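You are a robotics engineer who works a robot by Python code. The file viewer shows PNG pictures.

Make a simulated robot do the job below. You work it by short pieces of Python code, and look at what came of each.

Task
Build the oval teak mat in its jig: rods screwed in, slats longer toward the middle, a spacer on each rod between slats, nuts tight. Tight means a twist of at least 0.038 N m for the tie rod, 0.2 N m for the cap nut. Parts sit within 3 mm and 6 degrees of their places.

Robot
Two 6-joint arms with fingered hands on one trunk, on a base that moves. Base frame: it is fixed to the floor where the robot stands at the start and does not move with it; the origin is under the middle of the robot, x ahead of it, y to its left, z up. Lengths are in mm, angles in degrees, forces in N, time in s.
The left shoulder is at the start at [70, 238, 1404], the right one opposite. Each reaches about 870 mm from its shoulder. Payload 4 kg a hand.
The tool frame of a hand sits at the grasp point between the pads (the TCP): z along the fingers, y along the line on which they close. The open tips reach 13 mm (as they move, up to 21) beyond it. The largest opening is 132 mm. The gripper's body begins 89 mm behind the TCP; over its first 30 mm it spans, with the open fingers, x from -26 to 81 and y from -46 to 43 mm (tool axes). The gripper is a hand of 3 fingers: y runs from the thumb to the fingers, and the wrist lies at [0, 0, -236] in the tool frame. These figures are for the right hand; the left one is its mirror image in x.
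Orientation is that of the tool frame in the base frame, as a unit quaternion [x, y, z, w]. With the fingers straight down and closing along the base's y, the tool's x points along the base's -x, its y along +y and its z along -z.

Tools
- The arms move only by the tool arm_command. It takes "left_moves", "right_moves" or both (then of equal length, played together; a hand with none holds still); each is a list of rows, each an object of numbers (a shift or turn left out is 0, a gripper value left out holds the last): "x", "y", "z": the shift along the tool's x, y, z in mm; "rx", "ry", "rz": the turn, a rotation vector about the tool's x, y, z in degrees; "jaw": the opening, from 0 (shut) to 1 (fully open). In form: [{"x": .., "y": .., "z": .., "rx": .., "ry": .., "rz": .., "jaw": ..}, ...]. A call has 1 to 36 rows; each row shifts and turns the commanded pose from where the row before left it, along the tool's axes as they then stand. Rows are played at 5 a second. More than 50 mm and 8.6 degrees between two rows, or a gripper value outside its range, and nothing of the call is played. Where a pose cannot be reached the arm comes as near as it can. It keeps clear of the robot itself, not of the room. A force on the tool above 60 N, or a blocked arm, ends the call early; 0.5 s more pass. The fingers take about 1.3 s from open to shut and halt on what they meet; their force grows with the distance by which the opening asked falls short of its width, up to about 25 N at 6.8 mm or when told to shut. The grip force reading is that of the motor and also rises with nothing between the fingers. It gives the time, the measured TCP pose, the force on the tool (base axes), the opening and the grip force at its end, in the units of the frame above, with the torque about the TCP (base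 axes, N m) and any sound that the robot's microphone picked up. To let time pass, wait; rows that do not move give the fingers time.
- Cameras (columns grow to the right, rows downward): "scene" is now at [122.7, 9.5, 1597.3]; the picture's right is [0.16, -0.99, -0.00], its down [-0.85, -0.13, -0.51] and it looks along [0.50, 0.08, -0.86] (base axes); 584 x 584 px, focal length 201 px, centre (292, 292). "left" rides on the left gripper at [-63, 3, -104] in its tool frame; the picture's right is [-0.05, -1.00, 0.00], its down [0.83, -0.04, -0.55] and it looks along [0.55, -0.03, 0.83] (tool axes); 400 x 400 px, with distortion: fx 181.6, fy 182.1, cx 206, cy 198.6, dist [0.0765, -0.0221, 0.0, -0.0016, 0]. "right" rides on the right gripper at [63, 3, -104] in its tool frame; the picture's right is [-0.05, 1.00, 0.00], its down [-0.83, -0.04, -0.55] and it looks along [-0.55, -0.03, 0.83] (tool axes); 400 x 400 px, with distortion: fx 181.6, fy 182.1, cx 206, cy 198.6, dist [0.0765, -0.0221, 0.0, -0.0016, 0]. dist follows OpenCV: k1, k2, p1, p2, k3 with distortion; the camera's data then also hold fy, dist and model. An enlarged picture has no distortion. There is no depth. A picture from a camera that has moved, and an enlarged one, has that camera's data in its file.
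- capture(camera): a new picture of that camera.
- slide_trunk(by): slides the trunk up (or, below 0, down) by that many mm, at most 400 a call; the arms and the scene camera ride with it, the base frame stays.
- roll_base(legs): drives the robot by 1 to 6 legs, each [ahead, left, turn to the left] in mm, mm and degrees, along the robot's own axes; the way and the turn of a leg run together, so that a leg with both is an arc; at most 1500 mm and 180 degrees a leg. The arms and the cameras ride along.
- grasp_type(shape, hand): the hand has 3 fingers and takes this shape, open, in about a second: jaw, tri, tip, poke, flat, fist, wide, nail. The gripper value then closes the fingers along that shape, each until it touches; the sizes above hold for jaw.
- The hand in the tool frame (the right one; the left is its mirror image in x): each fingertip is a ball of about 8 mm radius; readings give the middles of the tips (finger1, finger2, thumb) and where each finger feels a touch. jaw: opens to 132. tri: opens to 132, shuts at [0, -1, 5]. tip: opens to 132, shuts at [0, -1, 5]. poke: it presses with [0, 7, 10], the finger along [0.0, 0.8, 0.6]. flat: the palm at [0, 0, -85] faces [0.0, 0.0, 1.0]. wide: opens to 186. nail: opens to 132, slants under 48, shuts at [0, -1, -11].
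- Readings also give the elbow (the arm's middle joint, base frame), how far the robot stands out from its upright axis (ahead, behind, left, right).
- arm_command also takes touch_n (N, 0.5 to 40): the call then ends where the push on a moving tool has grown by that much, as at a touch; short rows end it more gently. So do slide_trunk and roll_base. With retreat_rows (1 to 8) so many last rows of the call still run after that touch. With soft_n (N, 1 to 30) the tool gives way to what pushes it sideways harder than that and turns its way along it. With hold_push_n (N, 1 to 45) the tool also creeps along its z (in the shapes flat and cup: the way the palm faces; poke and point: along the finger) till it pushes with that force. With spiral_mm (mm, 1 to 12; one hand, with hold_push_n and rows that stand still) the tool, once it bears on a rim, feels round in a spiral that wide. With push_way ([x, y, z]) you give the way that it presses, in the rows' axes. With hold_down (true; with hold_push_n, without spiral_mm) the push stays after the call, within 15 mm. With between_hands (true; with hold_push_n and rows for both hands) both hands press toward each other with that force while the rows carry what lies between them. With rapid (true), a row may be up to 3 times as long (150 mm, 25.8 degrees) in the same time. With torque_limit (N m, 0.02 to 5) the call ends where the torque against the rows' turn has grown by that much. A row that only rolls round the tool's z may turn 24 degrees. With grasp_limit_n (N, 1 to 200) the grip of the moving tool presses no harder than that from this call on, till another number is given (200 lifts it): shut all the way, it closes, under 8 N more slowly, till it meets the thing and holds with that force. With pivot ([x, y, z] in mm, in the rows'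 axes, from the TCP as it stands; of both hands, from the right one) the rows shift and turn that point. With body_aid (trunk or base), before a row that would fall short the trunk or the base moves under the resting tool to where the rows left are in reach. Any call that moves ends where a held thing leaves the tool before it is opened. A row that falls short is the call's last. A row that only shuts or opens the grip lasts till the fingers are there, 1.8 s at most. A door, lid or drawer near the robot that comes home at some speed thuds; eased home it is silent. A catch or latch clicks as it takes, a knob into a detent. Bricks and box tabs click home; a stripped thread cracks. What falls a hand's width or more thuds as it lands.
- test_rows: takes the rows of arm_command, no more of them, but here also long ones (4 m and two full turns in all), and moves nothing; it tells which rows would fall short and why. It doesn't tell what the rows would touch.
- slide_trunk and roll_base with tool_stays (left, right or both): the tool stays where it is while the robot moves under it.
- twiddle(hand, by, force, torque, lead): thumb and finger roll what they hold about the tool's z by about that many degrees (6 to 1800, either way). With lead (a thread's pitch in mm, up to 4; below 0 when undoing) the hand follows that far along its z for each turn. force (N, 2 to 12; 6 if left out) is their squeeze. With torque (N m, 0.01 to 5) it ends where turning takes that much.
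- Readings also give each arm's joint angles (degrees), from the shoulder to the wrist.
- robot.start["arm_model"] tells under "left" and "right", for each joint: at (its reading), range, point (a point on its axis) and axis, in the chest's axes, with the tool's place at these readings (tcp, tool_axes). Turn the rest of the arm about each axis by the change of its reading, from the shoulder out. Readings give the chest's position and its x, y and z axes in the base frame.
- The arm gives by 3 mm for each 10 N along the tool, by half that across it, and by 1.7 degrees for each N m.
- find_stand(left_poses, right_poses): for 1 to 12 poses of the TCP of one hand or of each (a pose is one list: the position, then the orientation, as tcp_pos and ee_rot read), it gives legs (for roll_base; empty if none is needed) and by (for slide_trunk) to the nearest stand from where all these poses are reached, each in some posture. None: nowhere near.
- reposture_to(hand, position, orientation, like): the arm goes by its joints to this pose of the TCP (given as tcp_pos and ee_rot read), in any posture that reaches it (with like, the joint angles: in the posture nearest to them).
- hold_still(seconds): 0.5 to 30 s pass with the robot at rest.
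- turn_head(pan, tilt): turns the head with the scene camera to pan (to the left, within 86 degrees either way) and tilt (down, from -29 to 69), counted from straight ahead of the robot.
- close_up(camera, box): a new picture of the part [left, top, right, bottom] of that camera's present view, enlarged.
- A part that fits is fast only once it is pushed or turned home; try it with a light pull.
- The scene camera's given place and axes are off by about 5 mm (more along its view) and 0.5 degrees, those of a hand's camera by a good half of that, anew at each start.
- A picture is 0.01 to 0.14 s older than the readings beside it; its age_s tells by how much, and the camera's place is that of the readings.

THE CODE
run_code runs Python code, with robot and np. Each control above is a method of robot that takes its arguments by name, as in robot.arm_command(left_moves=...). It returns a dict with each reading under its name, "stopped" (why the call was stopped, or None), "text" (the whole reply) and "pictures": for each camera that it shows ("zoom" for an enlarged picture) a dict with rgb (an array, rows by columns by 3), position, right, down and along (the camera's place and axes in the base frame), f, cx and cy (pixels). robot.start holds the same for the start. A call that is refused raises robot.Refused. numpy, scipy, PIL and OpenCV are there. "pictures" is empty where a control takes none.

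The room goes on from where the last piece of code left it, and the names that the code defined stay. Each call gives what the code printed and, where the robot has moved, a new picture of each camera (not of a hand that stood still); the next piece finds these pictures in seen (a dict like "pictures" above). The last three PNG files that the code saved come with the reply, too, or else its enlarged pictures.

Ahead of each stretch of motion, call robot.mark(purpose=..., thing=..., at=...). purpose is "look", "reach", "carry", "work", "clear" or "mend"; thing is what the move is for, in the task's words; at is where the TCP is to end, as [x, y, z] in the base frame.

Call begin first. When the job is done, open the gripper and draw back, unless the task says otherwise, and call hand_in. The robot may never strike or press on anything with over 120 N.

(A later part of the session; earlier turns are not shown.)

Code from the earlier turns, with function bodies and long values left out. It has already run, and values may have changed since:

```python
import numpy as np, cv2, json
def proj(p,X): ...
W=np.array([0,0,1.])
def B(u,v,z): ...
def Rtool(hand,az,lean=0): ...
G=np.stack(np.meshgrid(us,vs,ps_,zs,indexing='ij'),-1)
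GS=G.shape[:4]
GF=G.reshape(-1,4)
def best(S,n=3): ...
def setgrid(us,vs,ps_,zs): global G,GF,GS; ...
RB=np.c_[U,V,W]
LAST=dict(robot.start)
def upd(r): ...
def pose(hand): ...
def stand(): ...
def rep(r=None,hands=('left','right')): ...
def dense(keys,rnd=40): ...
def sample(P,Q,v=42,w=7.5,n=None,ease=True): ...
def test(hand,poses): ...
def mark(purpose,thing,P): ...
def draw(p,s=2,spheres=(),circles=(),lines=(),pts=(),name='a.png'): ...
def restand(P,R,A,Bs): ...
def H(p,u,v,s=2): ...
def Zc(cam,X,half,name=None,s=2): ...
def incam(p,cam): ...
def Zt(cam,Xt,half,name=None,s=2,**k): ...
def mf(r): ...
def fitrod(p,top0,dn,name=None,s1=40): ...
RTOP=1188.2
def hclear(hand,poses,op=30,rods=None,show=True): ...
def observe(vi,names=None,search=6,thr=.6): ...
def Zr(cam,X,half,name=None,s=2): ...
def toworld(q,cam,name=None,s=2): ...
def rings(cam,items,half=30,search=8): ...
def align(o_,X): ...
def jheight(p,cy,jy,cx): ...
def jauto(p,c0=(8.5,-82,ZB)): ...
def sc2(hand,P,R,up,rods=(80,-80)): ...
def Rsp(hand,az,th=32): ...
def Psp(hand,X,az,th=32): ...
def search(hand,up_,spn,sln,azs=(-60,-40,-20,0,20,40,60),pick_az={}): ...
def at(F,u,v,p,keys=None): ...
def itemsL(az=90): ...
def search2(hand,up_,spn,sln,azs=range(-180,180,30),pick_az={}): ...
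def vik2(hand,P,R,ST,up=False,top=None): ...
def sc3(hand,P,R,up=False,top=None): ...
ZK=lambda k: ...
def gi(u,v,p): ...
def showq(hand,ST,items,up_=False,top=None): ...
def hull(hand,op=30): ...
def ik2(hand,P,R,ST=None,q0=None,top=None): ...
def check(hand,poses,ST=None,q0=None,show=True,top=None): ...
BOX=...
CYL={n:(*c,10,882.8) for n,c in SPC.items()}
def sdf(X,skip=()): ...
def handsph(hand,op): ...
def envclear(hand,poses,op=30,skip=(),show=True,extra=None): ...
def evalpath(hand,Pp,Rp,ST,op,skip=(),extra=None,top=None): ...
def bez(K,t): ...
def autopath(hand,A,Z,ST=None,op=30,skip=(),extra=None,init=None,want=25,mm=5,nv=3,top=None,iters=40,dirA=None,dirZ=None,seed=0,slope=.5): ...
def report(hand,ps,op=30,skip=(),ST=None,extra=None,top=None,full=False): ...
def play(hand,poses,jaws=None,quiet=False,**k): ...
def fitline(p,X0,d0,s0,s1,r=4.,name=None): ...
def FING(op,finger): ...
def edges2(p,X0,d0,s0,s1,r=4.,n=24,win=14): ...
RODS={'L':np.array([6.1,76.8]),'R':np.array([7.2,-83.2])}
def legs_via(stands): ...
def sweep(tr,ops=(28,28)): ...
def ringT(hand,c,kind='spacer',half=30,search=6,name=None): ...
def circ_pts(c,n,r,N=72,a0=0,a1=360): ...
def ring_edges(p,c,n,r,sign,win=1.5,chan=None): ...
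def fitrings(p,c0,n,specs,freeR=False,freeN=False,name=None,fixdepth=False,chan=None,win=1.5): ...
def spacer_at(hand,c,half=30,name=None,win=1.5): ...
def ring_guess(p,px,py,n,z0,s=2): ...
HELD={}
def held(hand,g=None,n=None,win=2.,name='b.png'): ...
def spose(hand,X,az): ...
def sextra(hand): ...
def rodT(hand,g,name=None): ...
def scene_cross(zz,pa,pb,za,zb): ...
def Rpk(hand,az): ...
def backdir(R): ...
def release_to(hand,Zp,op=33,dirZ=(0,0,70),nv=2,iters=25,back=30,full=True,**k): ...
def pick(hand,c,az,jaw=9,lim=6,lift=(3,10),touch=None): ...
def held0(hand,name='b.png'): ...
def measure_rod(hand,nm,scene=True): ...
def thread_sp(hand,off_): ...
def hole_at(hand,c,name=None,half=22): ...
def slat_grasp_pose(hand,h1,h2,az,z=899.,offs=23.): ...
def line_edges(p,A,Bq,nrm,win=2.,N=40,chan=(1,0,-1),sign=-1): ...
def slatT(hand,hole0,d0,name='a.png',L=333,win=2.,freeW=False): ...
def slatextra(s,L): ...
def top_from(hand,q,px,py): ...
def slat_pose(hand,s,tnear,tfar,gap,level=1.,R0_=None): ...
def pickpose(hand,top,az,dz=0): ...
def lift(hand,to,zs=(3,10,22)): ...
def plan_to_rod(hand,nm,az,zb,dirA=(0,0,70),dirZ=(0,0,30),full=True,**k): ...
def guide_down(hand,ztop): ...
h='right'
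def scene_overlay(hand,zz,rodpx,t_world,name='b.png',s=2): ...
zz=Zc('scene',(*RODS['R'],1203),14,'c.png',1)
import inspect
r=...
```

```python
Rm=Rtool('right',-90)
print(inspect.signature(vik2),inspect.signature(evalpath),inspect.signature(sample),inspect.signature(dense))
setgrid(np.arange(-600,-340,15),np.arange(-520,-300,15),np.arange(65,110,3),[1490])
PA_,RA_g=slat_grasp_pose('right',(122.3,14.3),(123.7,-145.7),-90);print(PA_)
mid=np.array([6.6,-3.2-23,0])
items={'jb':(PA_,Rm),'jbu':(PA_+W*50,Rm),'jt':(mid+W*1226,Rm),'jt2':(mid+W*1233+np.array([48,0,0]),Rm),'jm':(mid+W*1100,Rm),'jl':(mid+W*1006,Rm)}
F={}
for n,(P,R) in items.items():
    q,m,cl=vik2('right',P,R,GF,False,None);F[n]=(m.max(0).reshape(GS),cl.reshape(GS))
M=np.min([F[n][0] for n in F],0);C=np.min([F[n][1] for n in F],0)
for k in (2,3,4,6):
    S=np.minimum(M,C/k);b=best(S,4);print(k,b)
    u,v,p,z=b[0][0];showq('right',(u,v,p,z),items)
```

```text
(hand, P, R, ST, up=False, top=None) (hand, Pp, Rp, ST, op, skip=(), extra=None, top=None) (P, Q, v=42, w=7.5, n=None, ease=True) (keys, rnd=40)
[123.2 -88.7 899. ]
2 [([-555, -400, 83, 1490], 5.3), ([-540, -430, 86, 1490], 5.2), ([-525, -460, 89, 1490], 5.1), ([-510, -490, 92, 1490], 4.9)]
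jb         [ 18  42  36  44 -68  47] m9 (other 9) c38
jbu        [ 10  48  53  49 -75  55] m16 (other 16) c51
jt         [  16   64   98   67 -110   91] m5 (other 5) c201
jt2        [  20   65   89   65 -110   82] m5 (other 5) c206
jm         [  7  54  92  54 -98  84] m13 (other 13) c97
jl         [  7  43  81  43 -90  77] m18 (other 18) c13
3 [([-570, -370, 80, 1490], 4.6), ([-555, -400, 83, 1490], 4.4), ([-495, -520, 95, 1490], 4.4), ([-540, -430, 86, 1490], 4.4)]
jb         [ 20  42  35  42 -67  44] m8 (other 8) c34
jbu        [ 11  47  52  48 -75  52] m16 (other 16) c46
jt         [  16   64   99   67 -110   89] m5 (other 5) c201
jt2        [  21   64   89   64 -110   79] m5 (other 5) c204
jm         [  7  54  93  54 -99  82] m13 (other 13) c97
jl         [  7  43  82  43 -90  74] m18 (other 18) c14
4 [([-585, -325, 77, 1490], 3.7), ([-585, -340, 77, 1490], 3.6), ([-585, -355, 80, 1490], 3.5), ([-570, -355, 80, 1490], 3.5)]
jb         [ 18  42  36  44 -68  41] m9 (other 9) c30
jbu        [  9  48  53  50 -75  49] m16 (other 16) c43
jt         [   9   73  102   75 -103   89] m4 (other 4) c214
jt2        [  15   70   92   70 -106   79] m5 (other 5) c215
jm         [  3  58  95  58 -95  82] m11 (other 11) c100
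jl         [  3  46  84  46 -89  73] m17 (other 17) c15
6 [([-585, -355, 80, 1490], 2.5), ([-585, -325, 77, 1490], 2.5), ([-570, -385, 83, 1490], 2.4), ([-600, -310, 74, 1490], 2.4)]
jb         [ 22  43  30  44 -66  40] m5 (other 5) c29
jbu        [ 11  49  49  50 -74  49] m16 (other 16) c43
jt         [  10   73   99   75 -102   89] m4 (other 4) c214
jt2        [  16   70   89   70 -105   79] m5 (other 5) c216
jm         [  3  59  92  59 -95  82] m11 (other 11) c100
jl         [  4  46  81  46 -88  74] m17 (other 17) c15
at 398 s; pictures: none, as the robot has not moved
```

```python
for ST in [(-450,-390,85,1491),(-480,-400,85,1491),(-500,-410,85,1491),(-520,-420,86,1491),(-545,-430,86,1491),(-470,-440,90,1491)]:
    print(ST);showq('right',ST,items)
print(robot.start['arm_model']['right'])
```

```text
(-450, -390, 85, 1491)
jb         [ -7  44  73  47 -71  72] m18 (other 18) c62
jbu        [-12  52  83  54 -73  79] m14 (other 14) c66
jt         [   9   67  117   73 -108  111] m7 (other 7) c165
jt2        [  2  82 111  83 -94 106] m-1 (other -1) c165
jm         [  -1   52  111   53 -101  101] m14 (other 14) c93
jl         [ -3  39 100  39 -94  91] m21 (other 21) c9
(-480, -400, 85, 1491)
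jb         [ -1  44  64  47 -70  66] m18 (other 18) c58
jbu        [ -7  51  75  54 -74  73] m14 (other 14) c62
jt         [  10   68  111   73 -107  106] m6 (other 6) c195
jt2        [   7   76  104   78 -101   99] m2 (other 2) c195
jm         [   1   53  105   54 -100   97] m13 (other 13) c95
jl         [ -1  41  94  41 -93  88] m19 (other 19) c10
(-500, -410, 85, 1491)
jb         [  4  43  57  47 -70  61] m18 (other 18) c55
jbu        [ -2  50  68  53 -75  68] m15 (other 15) c59
jt         [  13   65  107   70 -109  101] m6 (other 6) c201
jt2        [  13   70   99   72 -106   94] m5 (other 5) c215
jm         [   4   53  100   54 -100   93] m14 (other 14) c95
jl         [  2  41  89  41 -92  85] m19 (other 19) c11
(-520, -420, 86, 1491)
jb         [  9  44  48  47 -69  57] m16 (other 16) c49
jbu        [  2  50  62  53 -74  64] m15 (other 15) c57
jt         [  13   68  102   71 -107   98] m6 (other 6) c208
jt2        [  14   71   94   72 -105   90] m5 (other 5) c221
jm         [  4  55  96  56 -98  91] m12 (other 12) c98
jl         [  4  44  85  44 -90  83] m18 (other 18) c12
(-545, -430, 86, 1491)
jb         [ 19  43  34  44 -67  48] m7 (other 7) c39
jbu        [ 10  49  51  50 -74  57] m16 (other 16) c53
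jt         [  17   65   96   66 -109   92] m6 (other 6) c202
jt2        [  20   66   87   65 -109   83] m6 (other 6) c209
jm         [  8  54  90  54 -98  86] m13 (other 13) c98
jl         [  8  44  78  43 -89  78] m18 (other 18) c13
(-470, -440, 90, 1491)
jb         [ -2  46  62  50 -69  69] m17 (other 17) c59
jbu        [ -8  54  73  57 -72  75] m13 (other 13) c64
jt         [   6   75  108   77 -101  108] m3 (other 3) c205
jt2        [ -4  90 101  89 -86 102] m-99 (other -99) c205
jm         [  0  57 102  58 -96 100] m11 (other 11) c99
jl         [ -1  44  91  44 -90  91] m18 (other 18) c12
{'at': [-16.78, 145.96, 0.0, 126.29, -48.89, 45.29, 117.75], 'range': [[-66.0, 170.0], [-23.0, 147.0], [0.0, 0.0], [2.0, 144.0], [-164.0, 164.0], [-115.0, 115.0], [-172.0, 172.0]], 'point': [[66.2, -166.7, 0.8], [66.2, -236.5, 0.8], [89.0, -290.2, 77.2], [170.8, -415.7, 246.9], [257.3, -395.8, 190.3], [392.9, -324.9, 39.9], [393.2, -324.9, -15.1]], 'axis': [[0.0, -1.0, 0.0009], [-0.9582, 0.0002, 0.2861], [0.0, 0.0, 0.0], [0.1601, 0.8291, 0.5357], [0.6321, 0.3307, -0.7008], [-0.466, 0.8848, -0.0027], [0.0046, -0.0006, -1.0]], 'slides': [False, False, False, False, False, False, False], 'tcp': [394.0, -325.0, -196.4], 'tool_axes': [[-1.0, -0.0003, -0.0046], [-0.0003, 1.0, -0.0006], [0.0046, -0.0006, -1.0]]}
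at 398 s; pictures: none, as the robot has not moved
```

```python
setgrid(np.arange(-600,-400,15),np.arange(-520,-330,15),np.arange(68,100,3),[1490])
def MC(P,R):
    q,m,cl=vik2('right',P,R,GF,False,None);return m.max(0).reshape(GS),cl.reshape(GS)
def SC(P,R,k=3):
    m,c=MC(P,R);return np.minimum(m,c/k)
azs=np.arange(-30,121,15)
SR={}
for nm in 'LR':
    SR[nm]=np.array([np.min([SC(*spose('right',(*RODS[nm],z_),az)) for z_ in (1218,1190,1120,1033)],0) for az in azs])
Sslat=np.min([MC(*items[n])[0] for n in items],0)
S=np.minimum(Sslat,np.minimum(SR['L'].max(0),SR['R'].max(0)))
for st,sc in best(S,8):
    i=gi(*st[:3]);print(st,sc,'slat',Sslat[i].round(1),'L',SR['L'][(slice(None),)+i][:,0].round(),'R',SR['R'][(slice(None),)+i][:,0].round())
print(azs)
i=gi(-500,-410,85);print(G[i],Sslat[i].round(1),'L',SR['L'][(slice(None),)+i][:,0].round(),'R',SR['R'][(slice(None),)+i][:,0].round())
i=gi(-435,-427,70.6);print(G[i],Sslat[i].round(1),'L',SR['L'][(slice(None),)+i][:,0].round(),'R',SR['R'][(slice(None),)+i][:,0].round())
```

```text
[-510, -460, 89, 1490] 3.5 slat [3.9] L [-8. -5. -2.  2.  9. 16. 10.  4.  3.  6.  9.] R [-23. -15.   3. -99. -99. -99. -99. -99. -99. -99. -99.]
[-585, -340, 77, 1490] 3.2 slat [3.8] L [-9. -5. -1.  4. 12. 13.  8.  5.  3.  6.  7.] R [-14.   3. -99. -99. -99. -99. -99. -99. -99. -99. -99.]
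[-480, -505, 95, 1490] 2.7 slat [3.6] L [-7. -5. -2.  2.  9. 15.  9.  4.  0.  2.  6.] R [-23. -15.   3. -99. -99. -99. -99. -99. -99. -99. -99.]
[-435, -505, 95, 1490] 2.3 slat [2.3] L [-11.  -8.  -5.  -1.   4.  12.   8.   3.   3.   4.   7.] R [-30. -24. -16.   4. -99. -99. -99. -99. -99. -99. -99.]
[-495, -520, 95, 1490] 2.1 slat [4.7] L [-3. -2.  1.  5. 11. 15. 10.  5.  4.  6.  9.] R [-21. -13.   2. -99. -99. -99. -99. -99. -99. -99. -99.]
[-510, -490, 92, 1490] 2.1 slat [4.9] L [-5. -3.  0.  4. 11. 15. 10.  5.  4.  6.  9.] R [-21. -12.   2. -99. -99. -99. -99. -99. -99. -99. -99.]
[-495, -415, 86, 1490] 1.7 slat [3.5] L [-13. -10.  -6.  -2.   5.  15.   9.   4.  -1.   2.   6.] R [-27. -18.   2. -99. -99. -99. -99. -99. -99. -99. -99.]
[-420, -490, 95, 1490] 1.5 slat [1.8] L [-14. -11.  -8.  -4.   1.   9.   8.   3.   1.  -0.   4.] R [-32. -27. -19.   1. -99. -99. -99. -99. -99. -99. -99.]
[-30 -15   0  15  30  45  60  75  90 105 120]
[[-495. -415.   86. 1490.]] [3.5] L [-13. -10.  -6.  -2.   5.  15.   9.   4.  -1.   2.   6.] R [-27. -18.   2. -99. -99. -99. -99. -99. -99. -99. -99.]
[[-435. -430.   71. 1490.]] [-20.6] L [-2.  2.  1.  0.  3.  8. 11.  3.  0.  3.  6.] R [-13.  -6.  -7.  -1.  -3.  -1.   7.  10.  11.   9.  11.]
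at 398 s; pictures: none, as the robot has not moved
```

```python
CYL['spR']=(7.2,-83.2,9.6,978.8)
S0=stand();S1=np.array([-500,-410,85,S0[3]])
Ppre=PA_+np.array([-10,-15,75]);Xp=restand(Ppre,RA_g,S1,S0);print(Xp[0])
ps=release_to('right',Xp,op=33,dirZ=(-30,0,20))
L_,tr=legs_via([S1[:3]]);print(L_)
pp=[restand(*Xp,S0,np.r_[t,S0[3]]) for t in tr];print(np.array([p for p,_ in pp]).round());envclear('right',pp,34)
pp=[restand(*pose('left'),S0,np.r_[t,S0[3]]) for t in tr];print(np.array([p for p,_ in pp]).round()[[0,-1]]);envclear('left',pp,34)
test('right',ps)
```

```text
[ 235.09 -282.66  974.  ]
[[   7  -95  991  -13   28  107   36  -62  -84   26  102    8]
 [  -4 -107 1003  -16   27  113   31  -65  -79   26  102   18]
 [ -22 -124 1015  -20   24  120   24  -68  -68   24  102   31]
 [ -25 -135 1020  -22   23  123   20  -70  -60   21  102   35]
 [ -20 -144 1022  -23   24  124   18  -71  -51   20  102   36]
 [ -10 -153 1021  -24   27  124   18  -71  -42   20  102   35]
 [   4 -162 1019  -24   30  124   19  -71  -33   20  102   34]
 [  20 -170 1017  -24   33  123   20  -71  -23   21  102   37]
 [  38 -179 1014  -24   37  121   22  -71  -14   21  102   38]
 [  57 -187 1010  -24   41  119   24  -70   -6   20  102   41]
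 [  75 -195 1007  -24   44  117   27  -70    2   18  102   53]
 [  94 -204 1003  -24   47  115   30  -69    9   16  102   69]
 [ 112 -212 1000  -23   50  112   33  -69   15   15  102   69]
 [ 130 -220  997  -22   52  109   36  -69   21   14  102   66]
 [ 146 -228  994  -22   54  106   38  -69   27   13  102   64]
 [ 161 -236  991  -21   55  103   41  -69   31   13  102   63]
 [ 175 -244  989  -20   56  100   44  -69   36   12  102   61]
 [ 187 -251  987  -18   57   97   46  -70   41   12  102   59]
 [ 197 -258  985  -17   57   94   49  -70   45   11  102   57]
 [ 206 -265  983  -16   57   91   51  -71   50   11  102   55]
 [ 214 -270  982  -15   58   88   53  -72   54   11  102   46]
 [ 220 -275  981  -14   58   86   55  -72   59   11  102   39]
 [ 225 -279  979  -13   57   83   56  -73   64   11  102   34]
 [ 230 -282  977  -11   57   81   58  -73   69   11  102   28]
 [ 233 -283  975  -10   57   79   59  -74   72   12  102   23]
 [ 235 -283  974  -10   57   78   59  -74   74   12  102   21]]
26 rows; margin 11.2 (row 21), arm 102, hand 8 (row 0), jump 10 end q [-10.  57.   0.  78.  59. -74.  74.]
[[2.861430134307748, 67.3036093195678, 14.389065021911593]]
[[ 222. -259.  974.]
 [ 209. -235.  974.]
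 [ 195. -212.  974.]
 [ 180. -189.  974.]
 [ 164. -167.  974.]
 [ 148. -145.  974.]
 [ 131. -124.  974.]
 [ 113. -104.  974.]]
  clear [('wall', (32.6, 14, 0)), ('strip', (44.3, 12, 0)), ('rodR', (46.4, 35, 7)), ('A', (49.8, 29, 5))]
[[-651.   20. 1048.]
 [-800.  -22. 1048.]]
  clear [('jig', (596.3, 26, 0)), ('rodL', (597.6, 26, 0)), ('rodR', (598.9, 26, 0)), ('E1', (599.0, 26, 0))]
every row is in reach
right fingertips at the last pose, as now bent (base frame): [[787.0, -179.0, 968.0], [786.0, -204.0, 968.0], [760.0, -195.0, 969.0]]
at 398 s; pictures: scene
```

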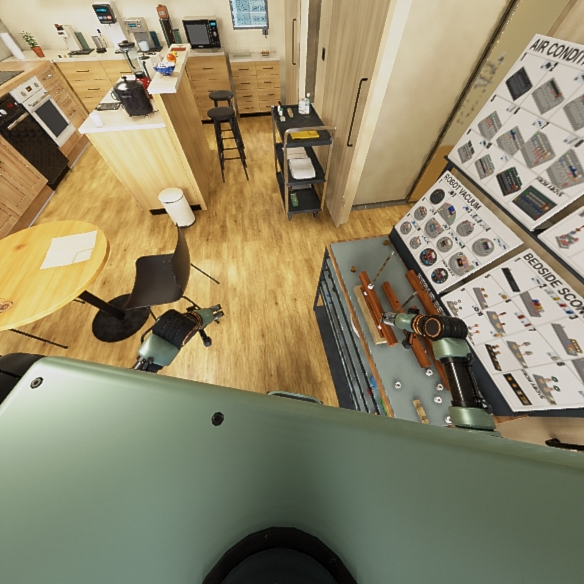

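```python
showq('right',S0,items)
Ppre=PA_+np.array([0,0,52])
ps=release_to('right',(Ppre,RA_g),op=33,dirZ=(0,-30,40));test('right',ps)
```

```text
jb         [ 21  20  56  19 -79  59] m20 (other 3) c55
jbu        [ 19  22  68  21 -88  62] m27 (other 5) c57
jt         [  37    9   99   10 -136   73] m-21 (other -21) c102
jt2        [  40   16   93   17 -133   72] m-18 (other -18) c102
jm         [  25    8   92    8 -117   71] m-2 (other -8) c76
jl         [  21    7   81    6 -102   70] m13 (other -10) c8
[[   7  -95  991  -13   28  107   36  -62  -84   26  102    8]
 [   2 -105  999  -14   30  109   40  -66  -85   25  102   13]
 [ -14 -133 1021  -17   35  116   43  -70  -76   22  102   34]
 [ -17 -149 1032  -19   40  119   45  -71  -65   20  102   45]
 [ -12 -158 1038  -20   43  121   46  -71  -56   18  102   49]
 [  -4 -163 1042  -21   46  121   48  -71  -47   17  102   47]
 [   6 -166 1043  -20   48  120   48  -71  -39   16  102   41]
 [  18 -167 1042  -19   49  119   49  -71  -33   16  102   37]
 [  30 -166 1041  -18   49  117   50  -72  -26   15  102   38]
 [  43 -164 1038  -16   49  115   50  -74  -21   16  102   41]
 [  55 -162 1035  -14   47  112   49  -76  -16   16  102   41]
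 [  67 -158 1031  -11   46  109   49  -78  -11   17  102   47]
 [  79 -154 1027   -9   44  106   48  -80   -6   18  102   57]
 [  89 -150 1022   -6   43  103   46  -82   -1   19  102   58]
 [  99 -145 1017   -3   41  100   45  -84    4   20  102   47]
 [ 107 -140 1011    0   39   96   43  -86    8   21  102   39]
 [ 114 -134 1006    2   37   93   41  -87   13   22  102   37]
 [ 120 -129 1000    5   35   89   39  -88   19   23  102   43]
 [ 124 -123  993    7   33   86   37  -89   24   23  102   52]
 [ 127 -118  987   10   31   83   34  -90   30   24   98   62]
 [ 128 -112  981   12   30   80   32  -90   36   25   91   57]
 [ 128 -106  974   14   28   77   30  -90   42   25   83   51]
 [ 126 -101  967   15   26   74   27  -90   48   25   75   44]
 [ 124  -95  960   17   24   71   25  -90   55   25   67   38]
 [ 123  -91  954   18   23   69   22  -89   60   26   60   32]
 [ 123  -89  951   19   22   68   21  -89   62   26   57   30]]
26 rows; margin 15.5 (row 8), arm 57, hand 8 (row 0), jump 11 end q [ 19.  22.   0.  68.  21. -89.  62.]
every row is in reach
right fingertips at the last pose, as now bent (base frame): [[607.0, -38.0, 946.0], [612.0, -62.0, 946.0], [584.0, -61.0, 947.0]]
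at 398 s; pictures: scene
```

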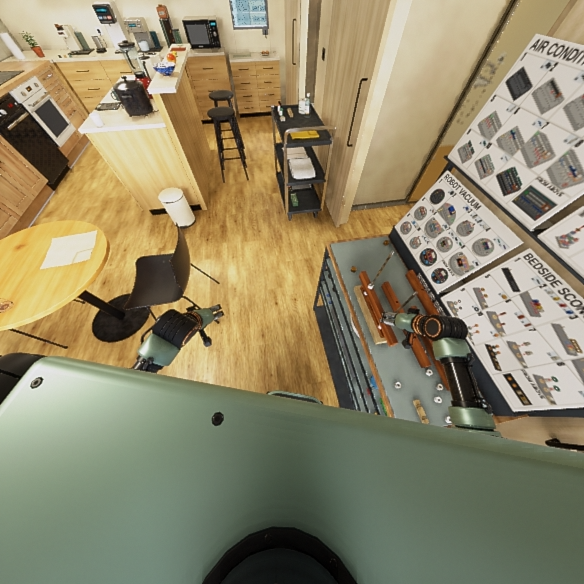

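```python
mark('clear','spacer',ps[2][0])
r=play('right',ps[:4],{0:33},quiet=True) if False else None
mark('reach','slat',Ppre)
r=play('right',ps,{0:33,8:34})
z=Zc('scene',(7,0,960),45,'a.png',1)
```

```text
stopped: None | t 404.6
right joints allow a turn about the tool's z of: [110.0, -230.0] stops so far: 1
right P [123.06 -86.18 951.6 ] z [-0.  0. -1.] x [-0.01  1.    0.  ] F [-0.2  -0.24 -1.  ] M [ 0.04  0.01 -0.01] open 31.8 grip 0.1 q [19.9, 21.9, 0.0, 67.8, 20.6, -88.9, 62.0]
stand [-434.99 -426.97   70.61 1490.8 ]
at 405 s; pictures: scene, right, a.png
```

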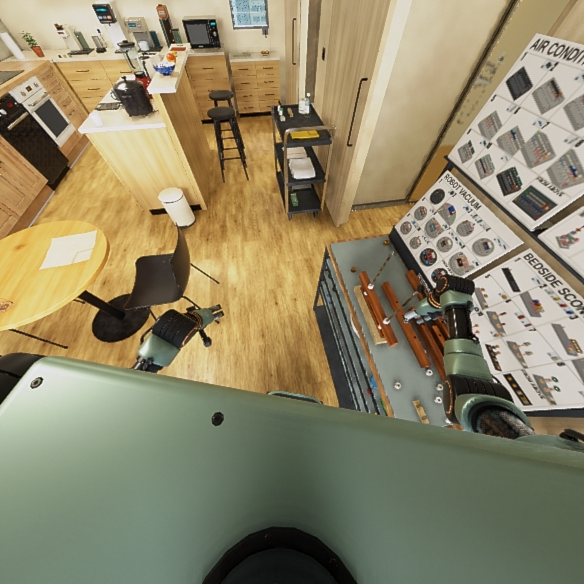

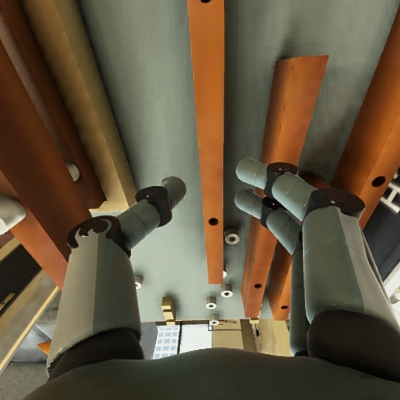

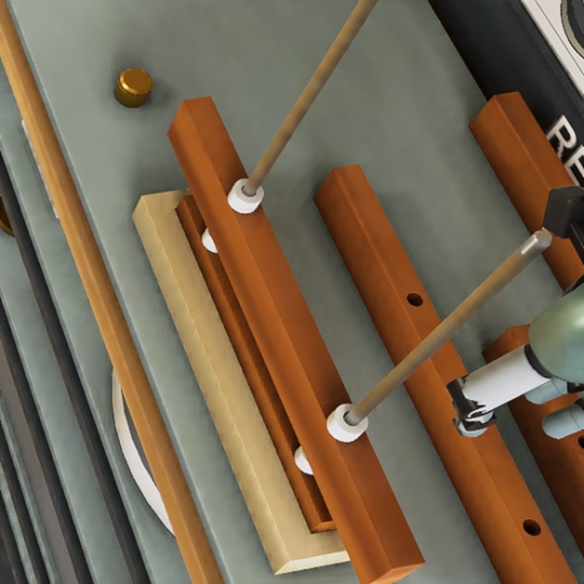

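```python
hA2=hole_at('right',(123.7,-145.7,910.8),'a.png');print(hA2)
try:
    hA1=hole_at('right',(122.3,14.3,910.8),'b.png');print(hA1)
except Exception as e: print(e)
hs=hole_at('scene',(122.3,14.3,910.8));print(hs);hs2=hole_at('scene',(123.7,-145.7,910.8));print(hs2)
p=Zr('right',(123,-100,910.8),150,'c.png',1)
```

```text
(array([ 125.87, -146.11,  910.8 ]), array([5.32]), 0.057)
'NoneType' object is not subscriptable
(array([121.68,  15.4 , 910.8 ]), array([5.18]), 0.078)
(array([ 123.14, -144.59,  910.8 ]), array([5.14]), 0.063)
at 405 s; pictures: a.png, c.png
```

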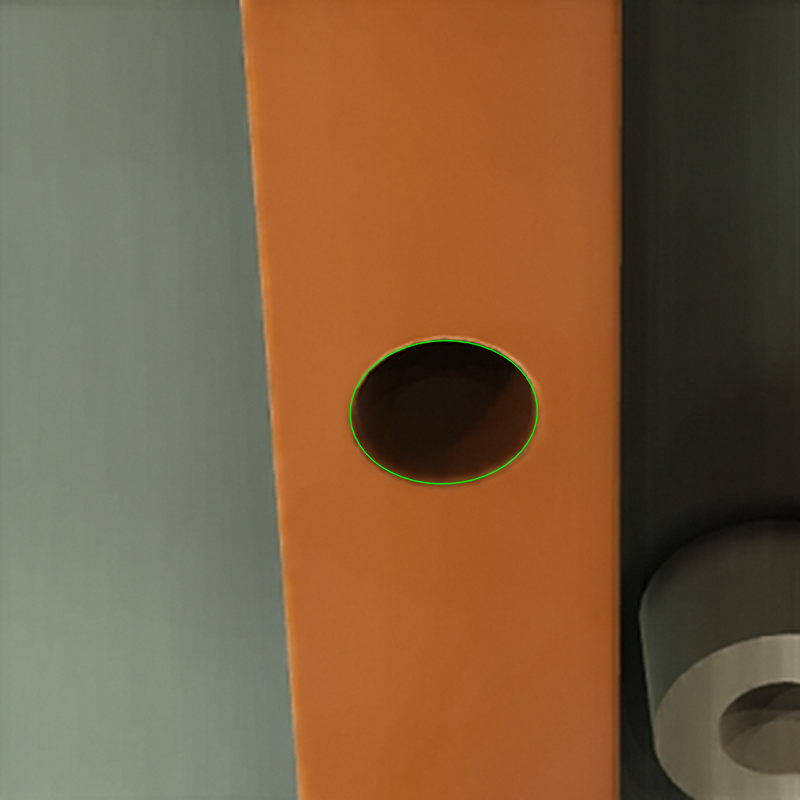

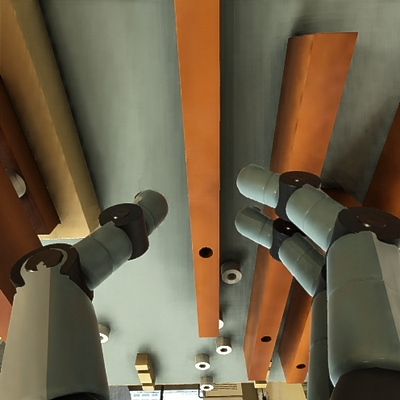

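```python
L_,tr=legs_via([S1[:3]]);print(L_)
mark('reach','slat',pose('right')[0])
r=robot.roll_base(legs=L_,tool_stays='right');upd(r);rep(r,('right',))
hA2=hole_at('right',(125,-146,910.8),'a.png');print(hA2)
print(hole_at('scene',(122.3,14.3,910.8)),hole_at('scene',(123.7,-145.7,910.8)))
```

```text
[[2.861430134307748, 67.3036093195678, 14.389065021911593]]
stopped: None | t 407.2
stops so far: 1
right P [120.14 -82.97 951.3 ] z [-0. -0. -1.] x [-0.02  1.   -0.  ] F [-0.48 -0.67  0.  ] M [-0.02 -0.01  0.02] open 32.0 grip 0.0 q [0.2, 49.4, 0.0, 67.7, 51.7, -76.0, 66.7]
stand [-501.65 -413.27   85.31 1490.6 ]
(array([ 125.57, -145.92,  910.8 ]), array([5.31]), 0.052)
(array([121.39,  15.61, 910.8 ]), array([5.19]), 0.083) (array([ 122.86, -144.34,  910.8 ]), array([5.2]), 0.065)
at 407 s; pictures: scene, right, left, a.png
```

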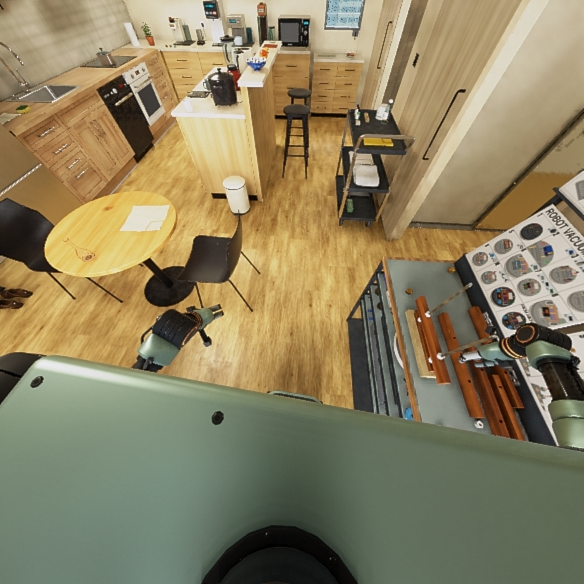

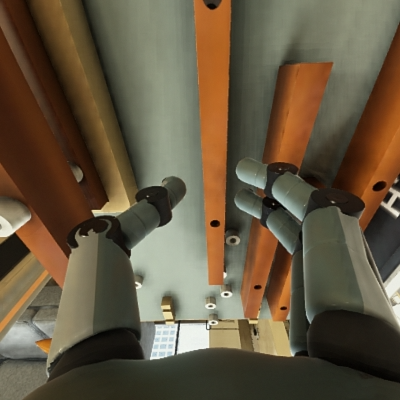

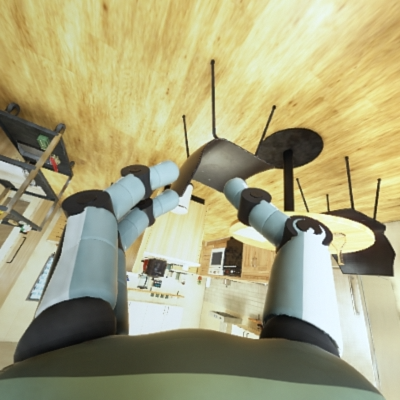

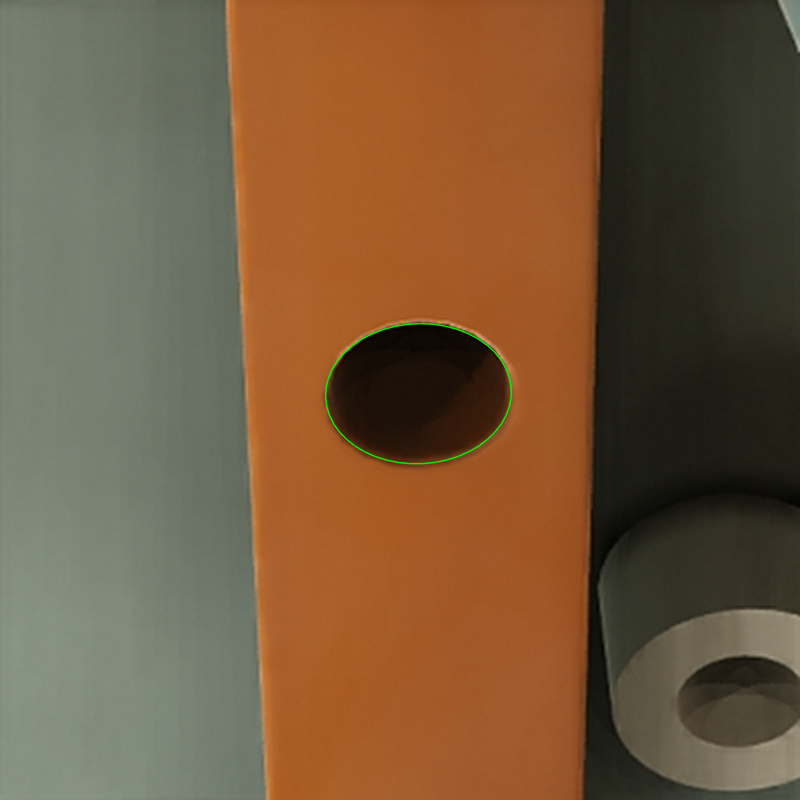

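```python
h2=hA2[0][:2];h1=h2+np.array([-1.47,160.])
Pg,Rg=slat_grasp_pose('right',h1,h2,-90);print(Pg)
P,R=pose('right');d=Pg-P
ps=[(P+np.r_[d[:2]*min(1,1.8*t),d[2]*t],Rg) for t in (.22,.55,.82,.96,1)]
envclear('right',ps,34,skip=('A',))
mark('reach','slat',Pg)
r=play('right',ps);print(r.get('right_touch'))
r=robot.arm_command(right_moves=[{'jaw':0}],grasp_limit_n=22);upd(r);rep(r,('right',));print(r.get('right_touch'),LAST['right_fingertips'])
```

```text
[125.04 -88.92 899.  ]
  clear [('B', (1.1, 23, 4)), ('C', (41.1, 24, 4)), ('spR', (46.6, 35, 0)), ('jig', (47.3, 33, 4))]
stopped: None | t 408.6
right joints allow a turn about the tool's z of: [110.0, -230.0] stops so far: 1
right P [125.69 -89.59 898.6 ] z [-0.01 -0.   -1.  ] x [-0.01  1.   -0.  ] F [-0.2  0.3  0.7] M [-0.01 -0.05  0.03] open 32.1 grip 0.0 q [5.3, 43.3, 0.0, 55.2, 46.7, -70.4, 59.9]
stand [-501.46 -413.34   85.31 1491.1 ]
[None, [-11.8, 49.2, -14.0], None]
stopped: None | t 410.6
right joints allow a turn about the tool's z of: [110.0, -230.0] stops so far: 1
right P [124.41 -91.45 898.  ] z [-0.01 -0.   -1.  ] x [-0.01  1.   -0.  ] F [ 0.15 -0.17  0.7 ] M [-0.01  0.   -0.02] open 13.8 grip 22.4 q [4.9, 43.4, 0.0, 55.7, 46.8, -70.4, 60.2]
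stand [-501.46 -413.34   85.31 1491.3 ]
[[12.3, 10.7, 5.5], [-10.6, 10.5, 4.5], [0.2, -9.6, 4.6]] [[12.4, 15.7, 5.6], [-12.0, 15.3, 5.0], [0.1, -15.4, 3.3]]
at 411 s; pictures: scene, right
```

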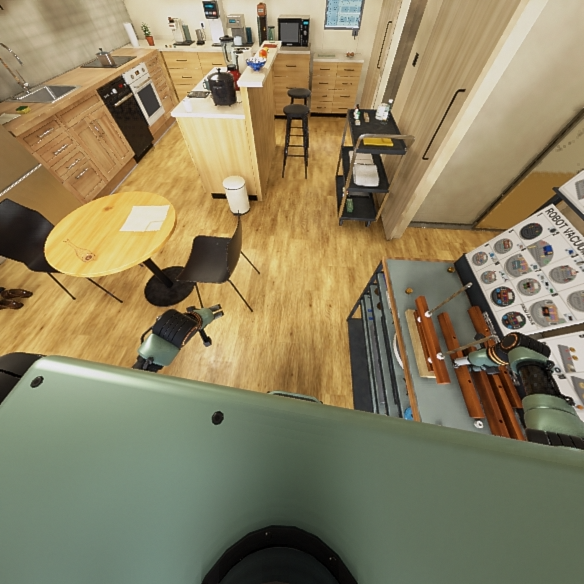

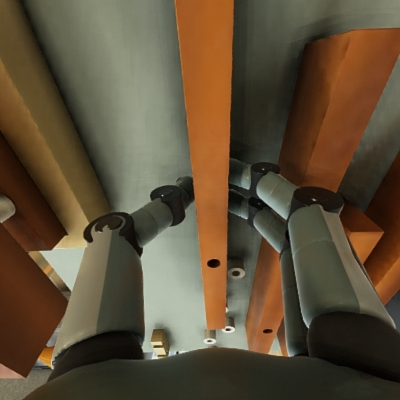

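```python
P,R=pose('right')
hole0=R.T@(np.array([*h2,910.8])-P);d0=R.T@np.array([-1.47,160,0])/160
s0=slatT('right',hole0,d0,'b.png',L=384)
mark('carry','slat',(55,-26,1233))
r=play('right',[(P+W*z_,R) for z_ in (3,12,28,48)]);print(r.get('right_touch'))
s=slatT('right',s0[0],s0[1],'a.png',L=384,win=3.)
print(hole_at('scene',(184.9,-101.1,910.8)),hole_at('scene',(182,-261.3,910.8)))
```

```text
slat hole [-57.57   1.11 -11.55] dir [ 1.  0. -0.] half width 10.00 rms 0.040 n 320
stopped: None | t 411.8
right joints allow a turn about the tool's z of: [100.0, -240.0] stops so far: 1
right P [124.81 -89.35 947.4 ] z [-0. -0. -1.] x [-0.01  1.   -0.  ] F [ 0.44  0.58 -1.9 ] M [-0.06  0.02  0.01] open 13.8 grip 22.3 q [-0.7, 49.8, 0.0, 67.6, 52.2, -75.2, 67.0]
stand [-501.46 -413.34   85.31 1491.3 ]
[[11.3, 10.1, 5.2], [-11.7, 9.6, 4.5], [0.0, -10.4, 4.0]]
slat hole [-57.28   1.46 -13.06] dir [ 1.   -0.    0.03] half width 10.00 rms 0.037 n 320
(array([183.67, -99.41, 910.8 ]), array([5.27]), 0.065) (array([ 180.84, -259.31,  910.8 ]), array([5.27]), 0.083)
at 412 s; pictures: scene, right, b.png, a.png
```

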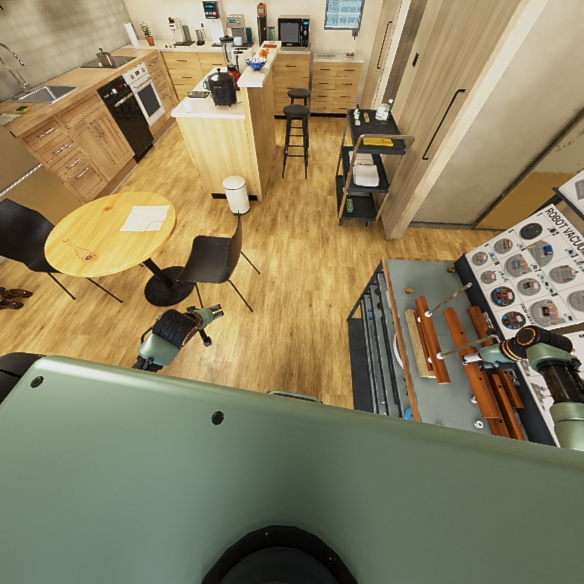

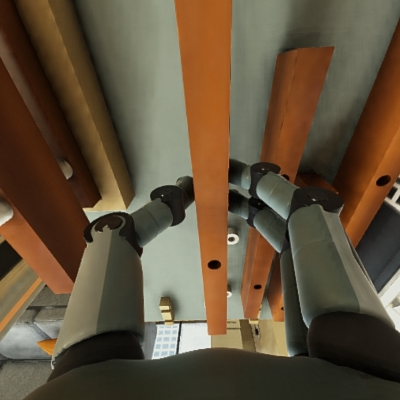

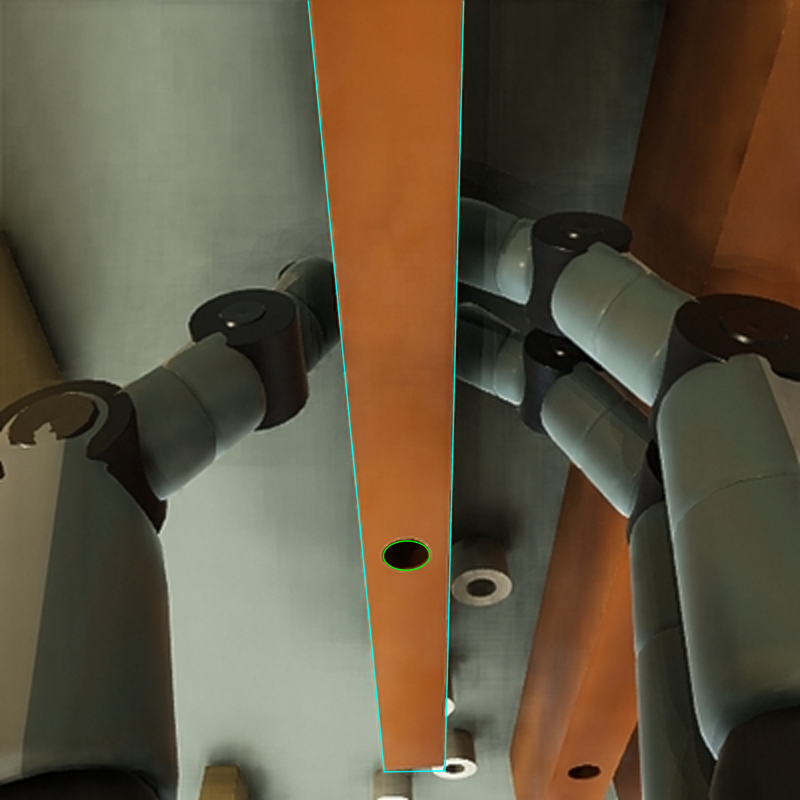

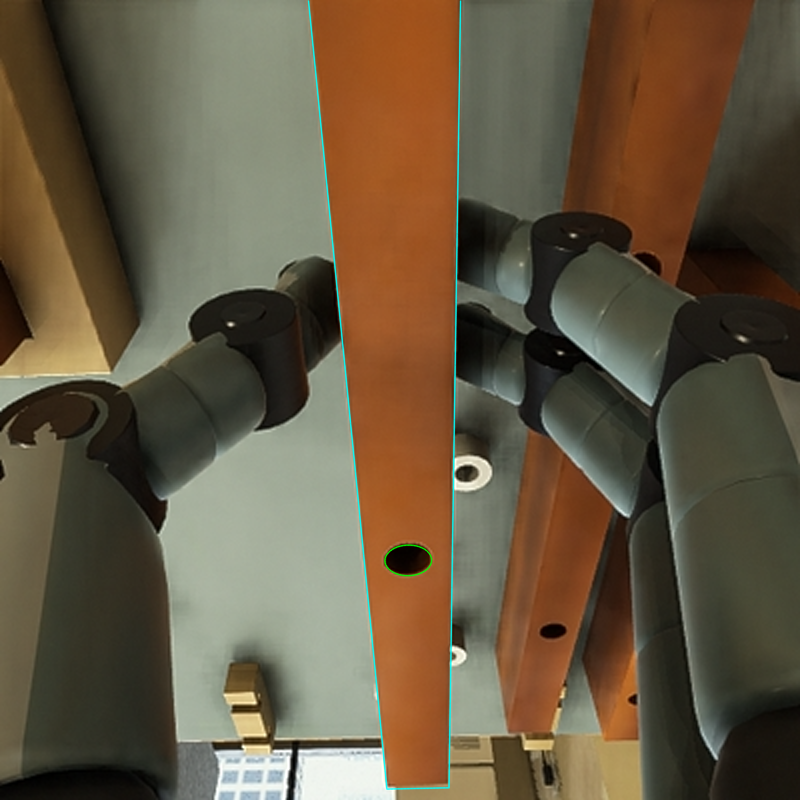

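```python
del BOX['A']
tn=np.array([*RODS['L'],RTOP]);tf=np.array([*RODS['R'],RTOP])
Pt,Rt=slat_pose('right',s,tn.copy(),tf.copy(),8,level=.6);print(Pt)
Z_=(Pt+np.array([46,0,5]),Rt)
ex=slatextra(s,384)
ps=sample(*autopath('right',pose('right'),Z_,op=14,extra=ex,dirA=(0,0,90),dirZ=(25,0,-25),want=35,nv=2,iters=25))
report('right',ps,14,extra=ex,full=True);test('right',ps+[(Pt,Rt)])
```

```text
[   5.71  -25.2  1226.09]
[[ 124  -88  967   -2   53   70   55  -76   69   14   65   50]
 [ 120  -79 1006   -3   57   75   59  -80   72   12   76   51]
 [ 113  -66 1043   -1   60   80   61  -85   76   10   91   47]
 [ 104  -54 1080    1   62   83   63  -89   79    9  112   43]
 [  94  -45 1118    3   65   87   65  -93   83    8  138   41]
 [  84  -39 1156    5   67   91   68  -97   86    6  166   41]
 [  72  -32 1193    9   69   94   70 -101   89    5  193   50]
 [  60  -27 1220   11   70   97   72 -104   92    5  212   40]
 [  52  -25 1231   11   71   99   74 -103   94    4  218   36]]
9 rows; margin 4.3 (row 8), arm 65, hand 36 (row 8), jump 5 end q [  11.   71.    0.   99.   74. -103.   94.]
every row is in reach
right fingertips at the last pose, as now bent (base frame): [[476.0, -25.0, 1219.0], [485.0, -48.0, 1220.0], [452.0, -48.0, 1221.0]]
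at 412 s; pictures: scene
```

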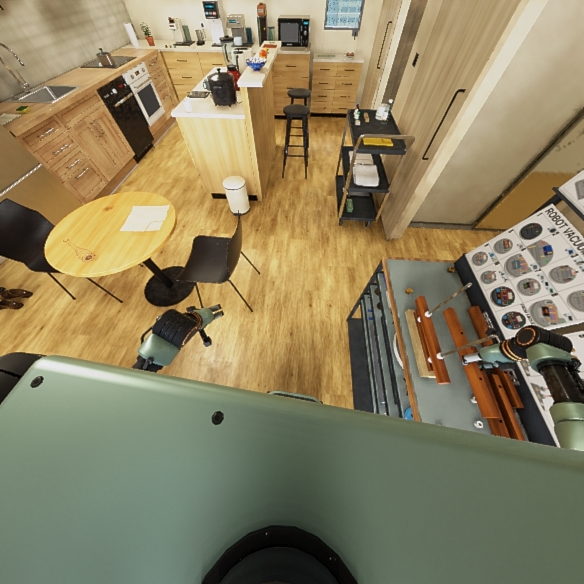

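```python
mark('carry','slat',Z_[0])
r=play('right',ps);print(r.get('right_touch'))
s=slatT('right',s[0],s[1],'a.png',L=384,win=2.5)
P,R=pose('right')
qn=Zt('right',R.T@(tn-P),24,'b.png');qf=Zt('right',R.T@(tf-P),24,'c.png')
print(proj(qn,R.T@(tn-P)),proj(qf,R.T@(tf-P)),qn['rgb'].shape)
```

```text
stopped: None | t 414.2
right joints allow a turn about the tool's z of: [70.0, -260.0] stops so far: 1
right P [  51.73  -26.06 1230.4 ] z [-0.    0.01 -1.  ] x [-0.    1.    0.01] F [ 0.19 -0.07 -2.  ] M [-0.07  0.02 -0.02] open 14.0 grip 21.3 q [11.8, 71.2, 0.0, 99.9, 73.4, -103.8, 94.8]
stand [-501.46 -413.34   85.31 1491.4 ]
[[12.3, 10.0, 4.3], [-12.0, 9.1, 5.8], [-0.1, -10.6, 4.5]]
slat hole [-56.93   1.43 -13.66] dir [ 1.   -0.01  0.04] half width 10.00 rms 0.050 n 249
[ 205.26 -101.15] [195.51 198.55] (400, 400, 3)
at 414 s; pictures: scene, right, a.png, b.png, c.png
```

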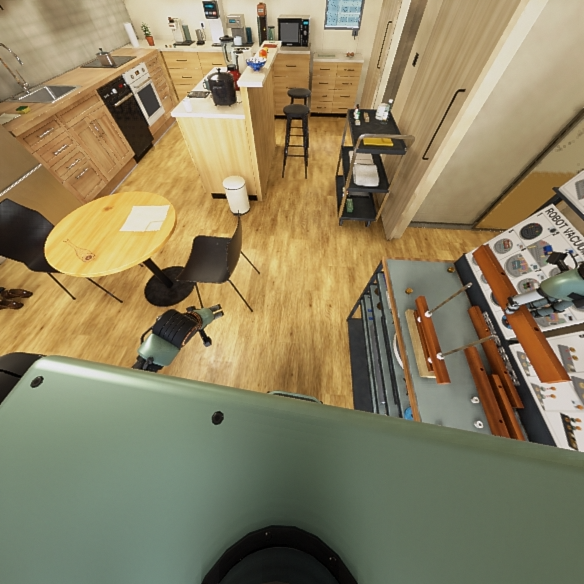

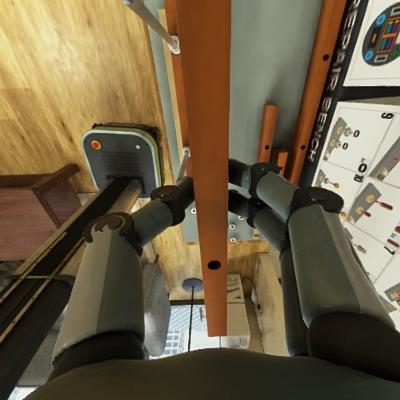

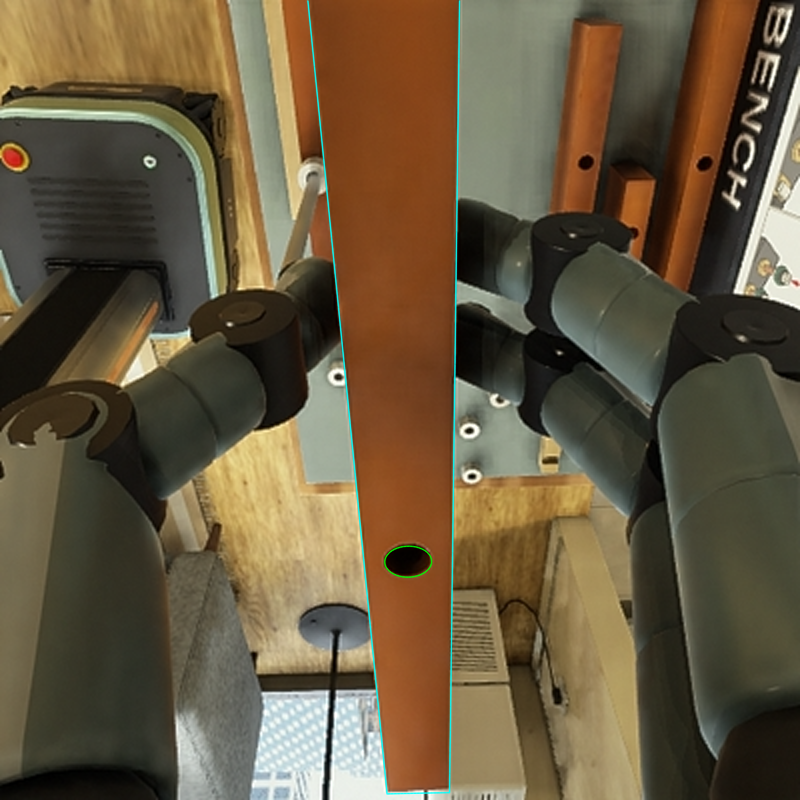

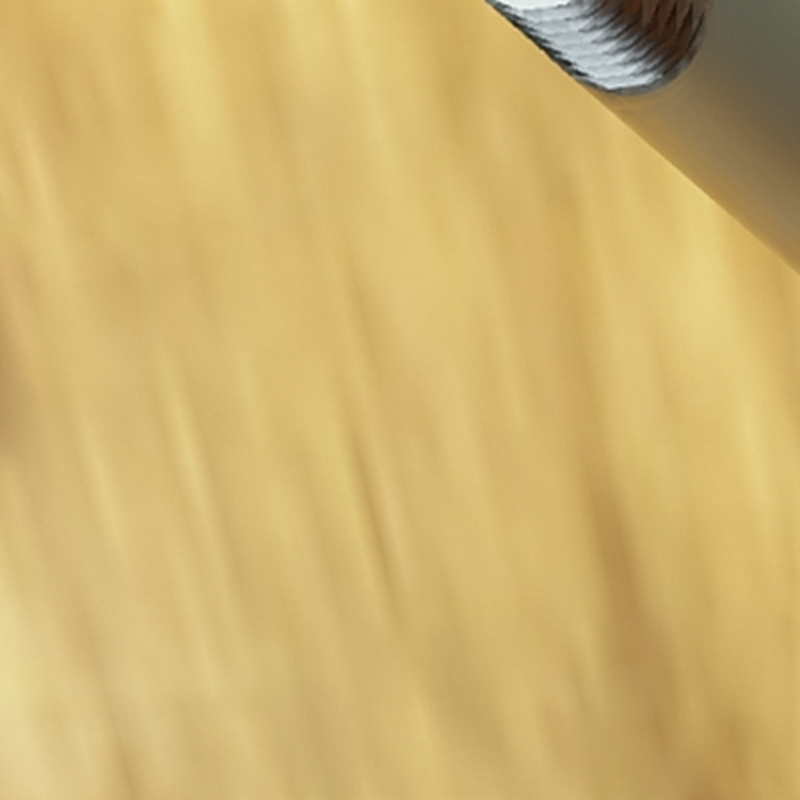

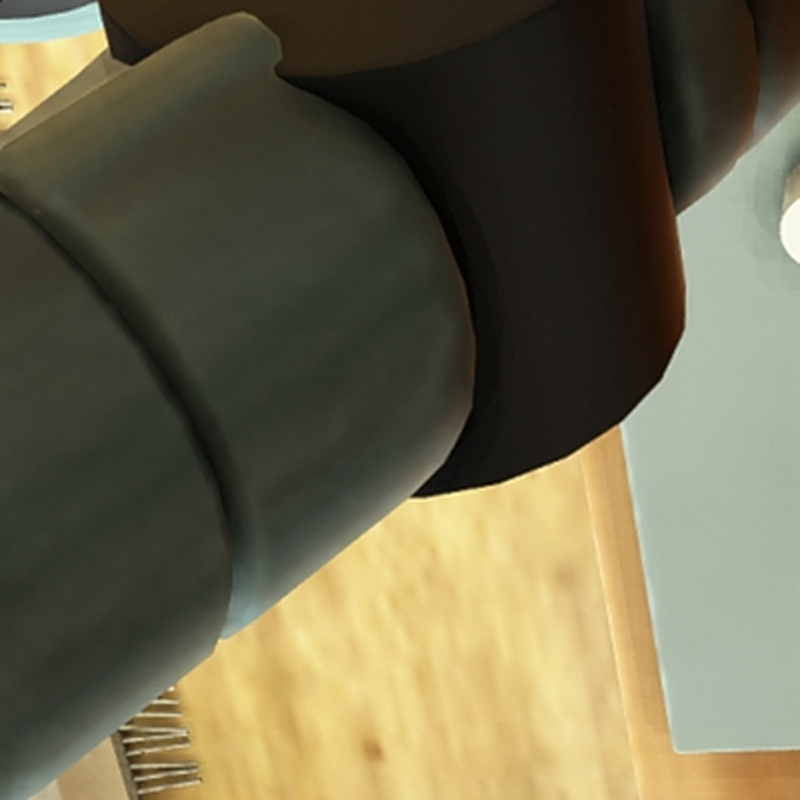

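```python
p=incam(robot.capture(camera='right')['pictures']['right'],'right')
from PIL import Image,ImageDraw
im=Image.fromarray(p['rgb']).resize((1200,1200),Image.BICUBIC);dr=ImageDraw.Draw(im)
for (du,dv,dz),col in [((0,0,0),'red'),((-18,10,0),'yellow'),((-18,20,0),'lime'),((-18,30,0),'cyan'),((-22,15,0),'magenta')]:
    for t_ in (tn,tf):
        c=(proj(p,R.T@(t_-P-np.array([du,dv,dz])))+.5)*3;dr.ellipse([c[0]-10,c[1]-10,c[0]+10,c[1]+10],outline=col)
im.crop((300,0,900,900)).save('a.png')
zs=Zc('scene',(20,-3,1200),70,'b.png',2)
```

```text
at 414 s; pictures: a.png, b.png
```

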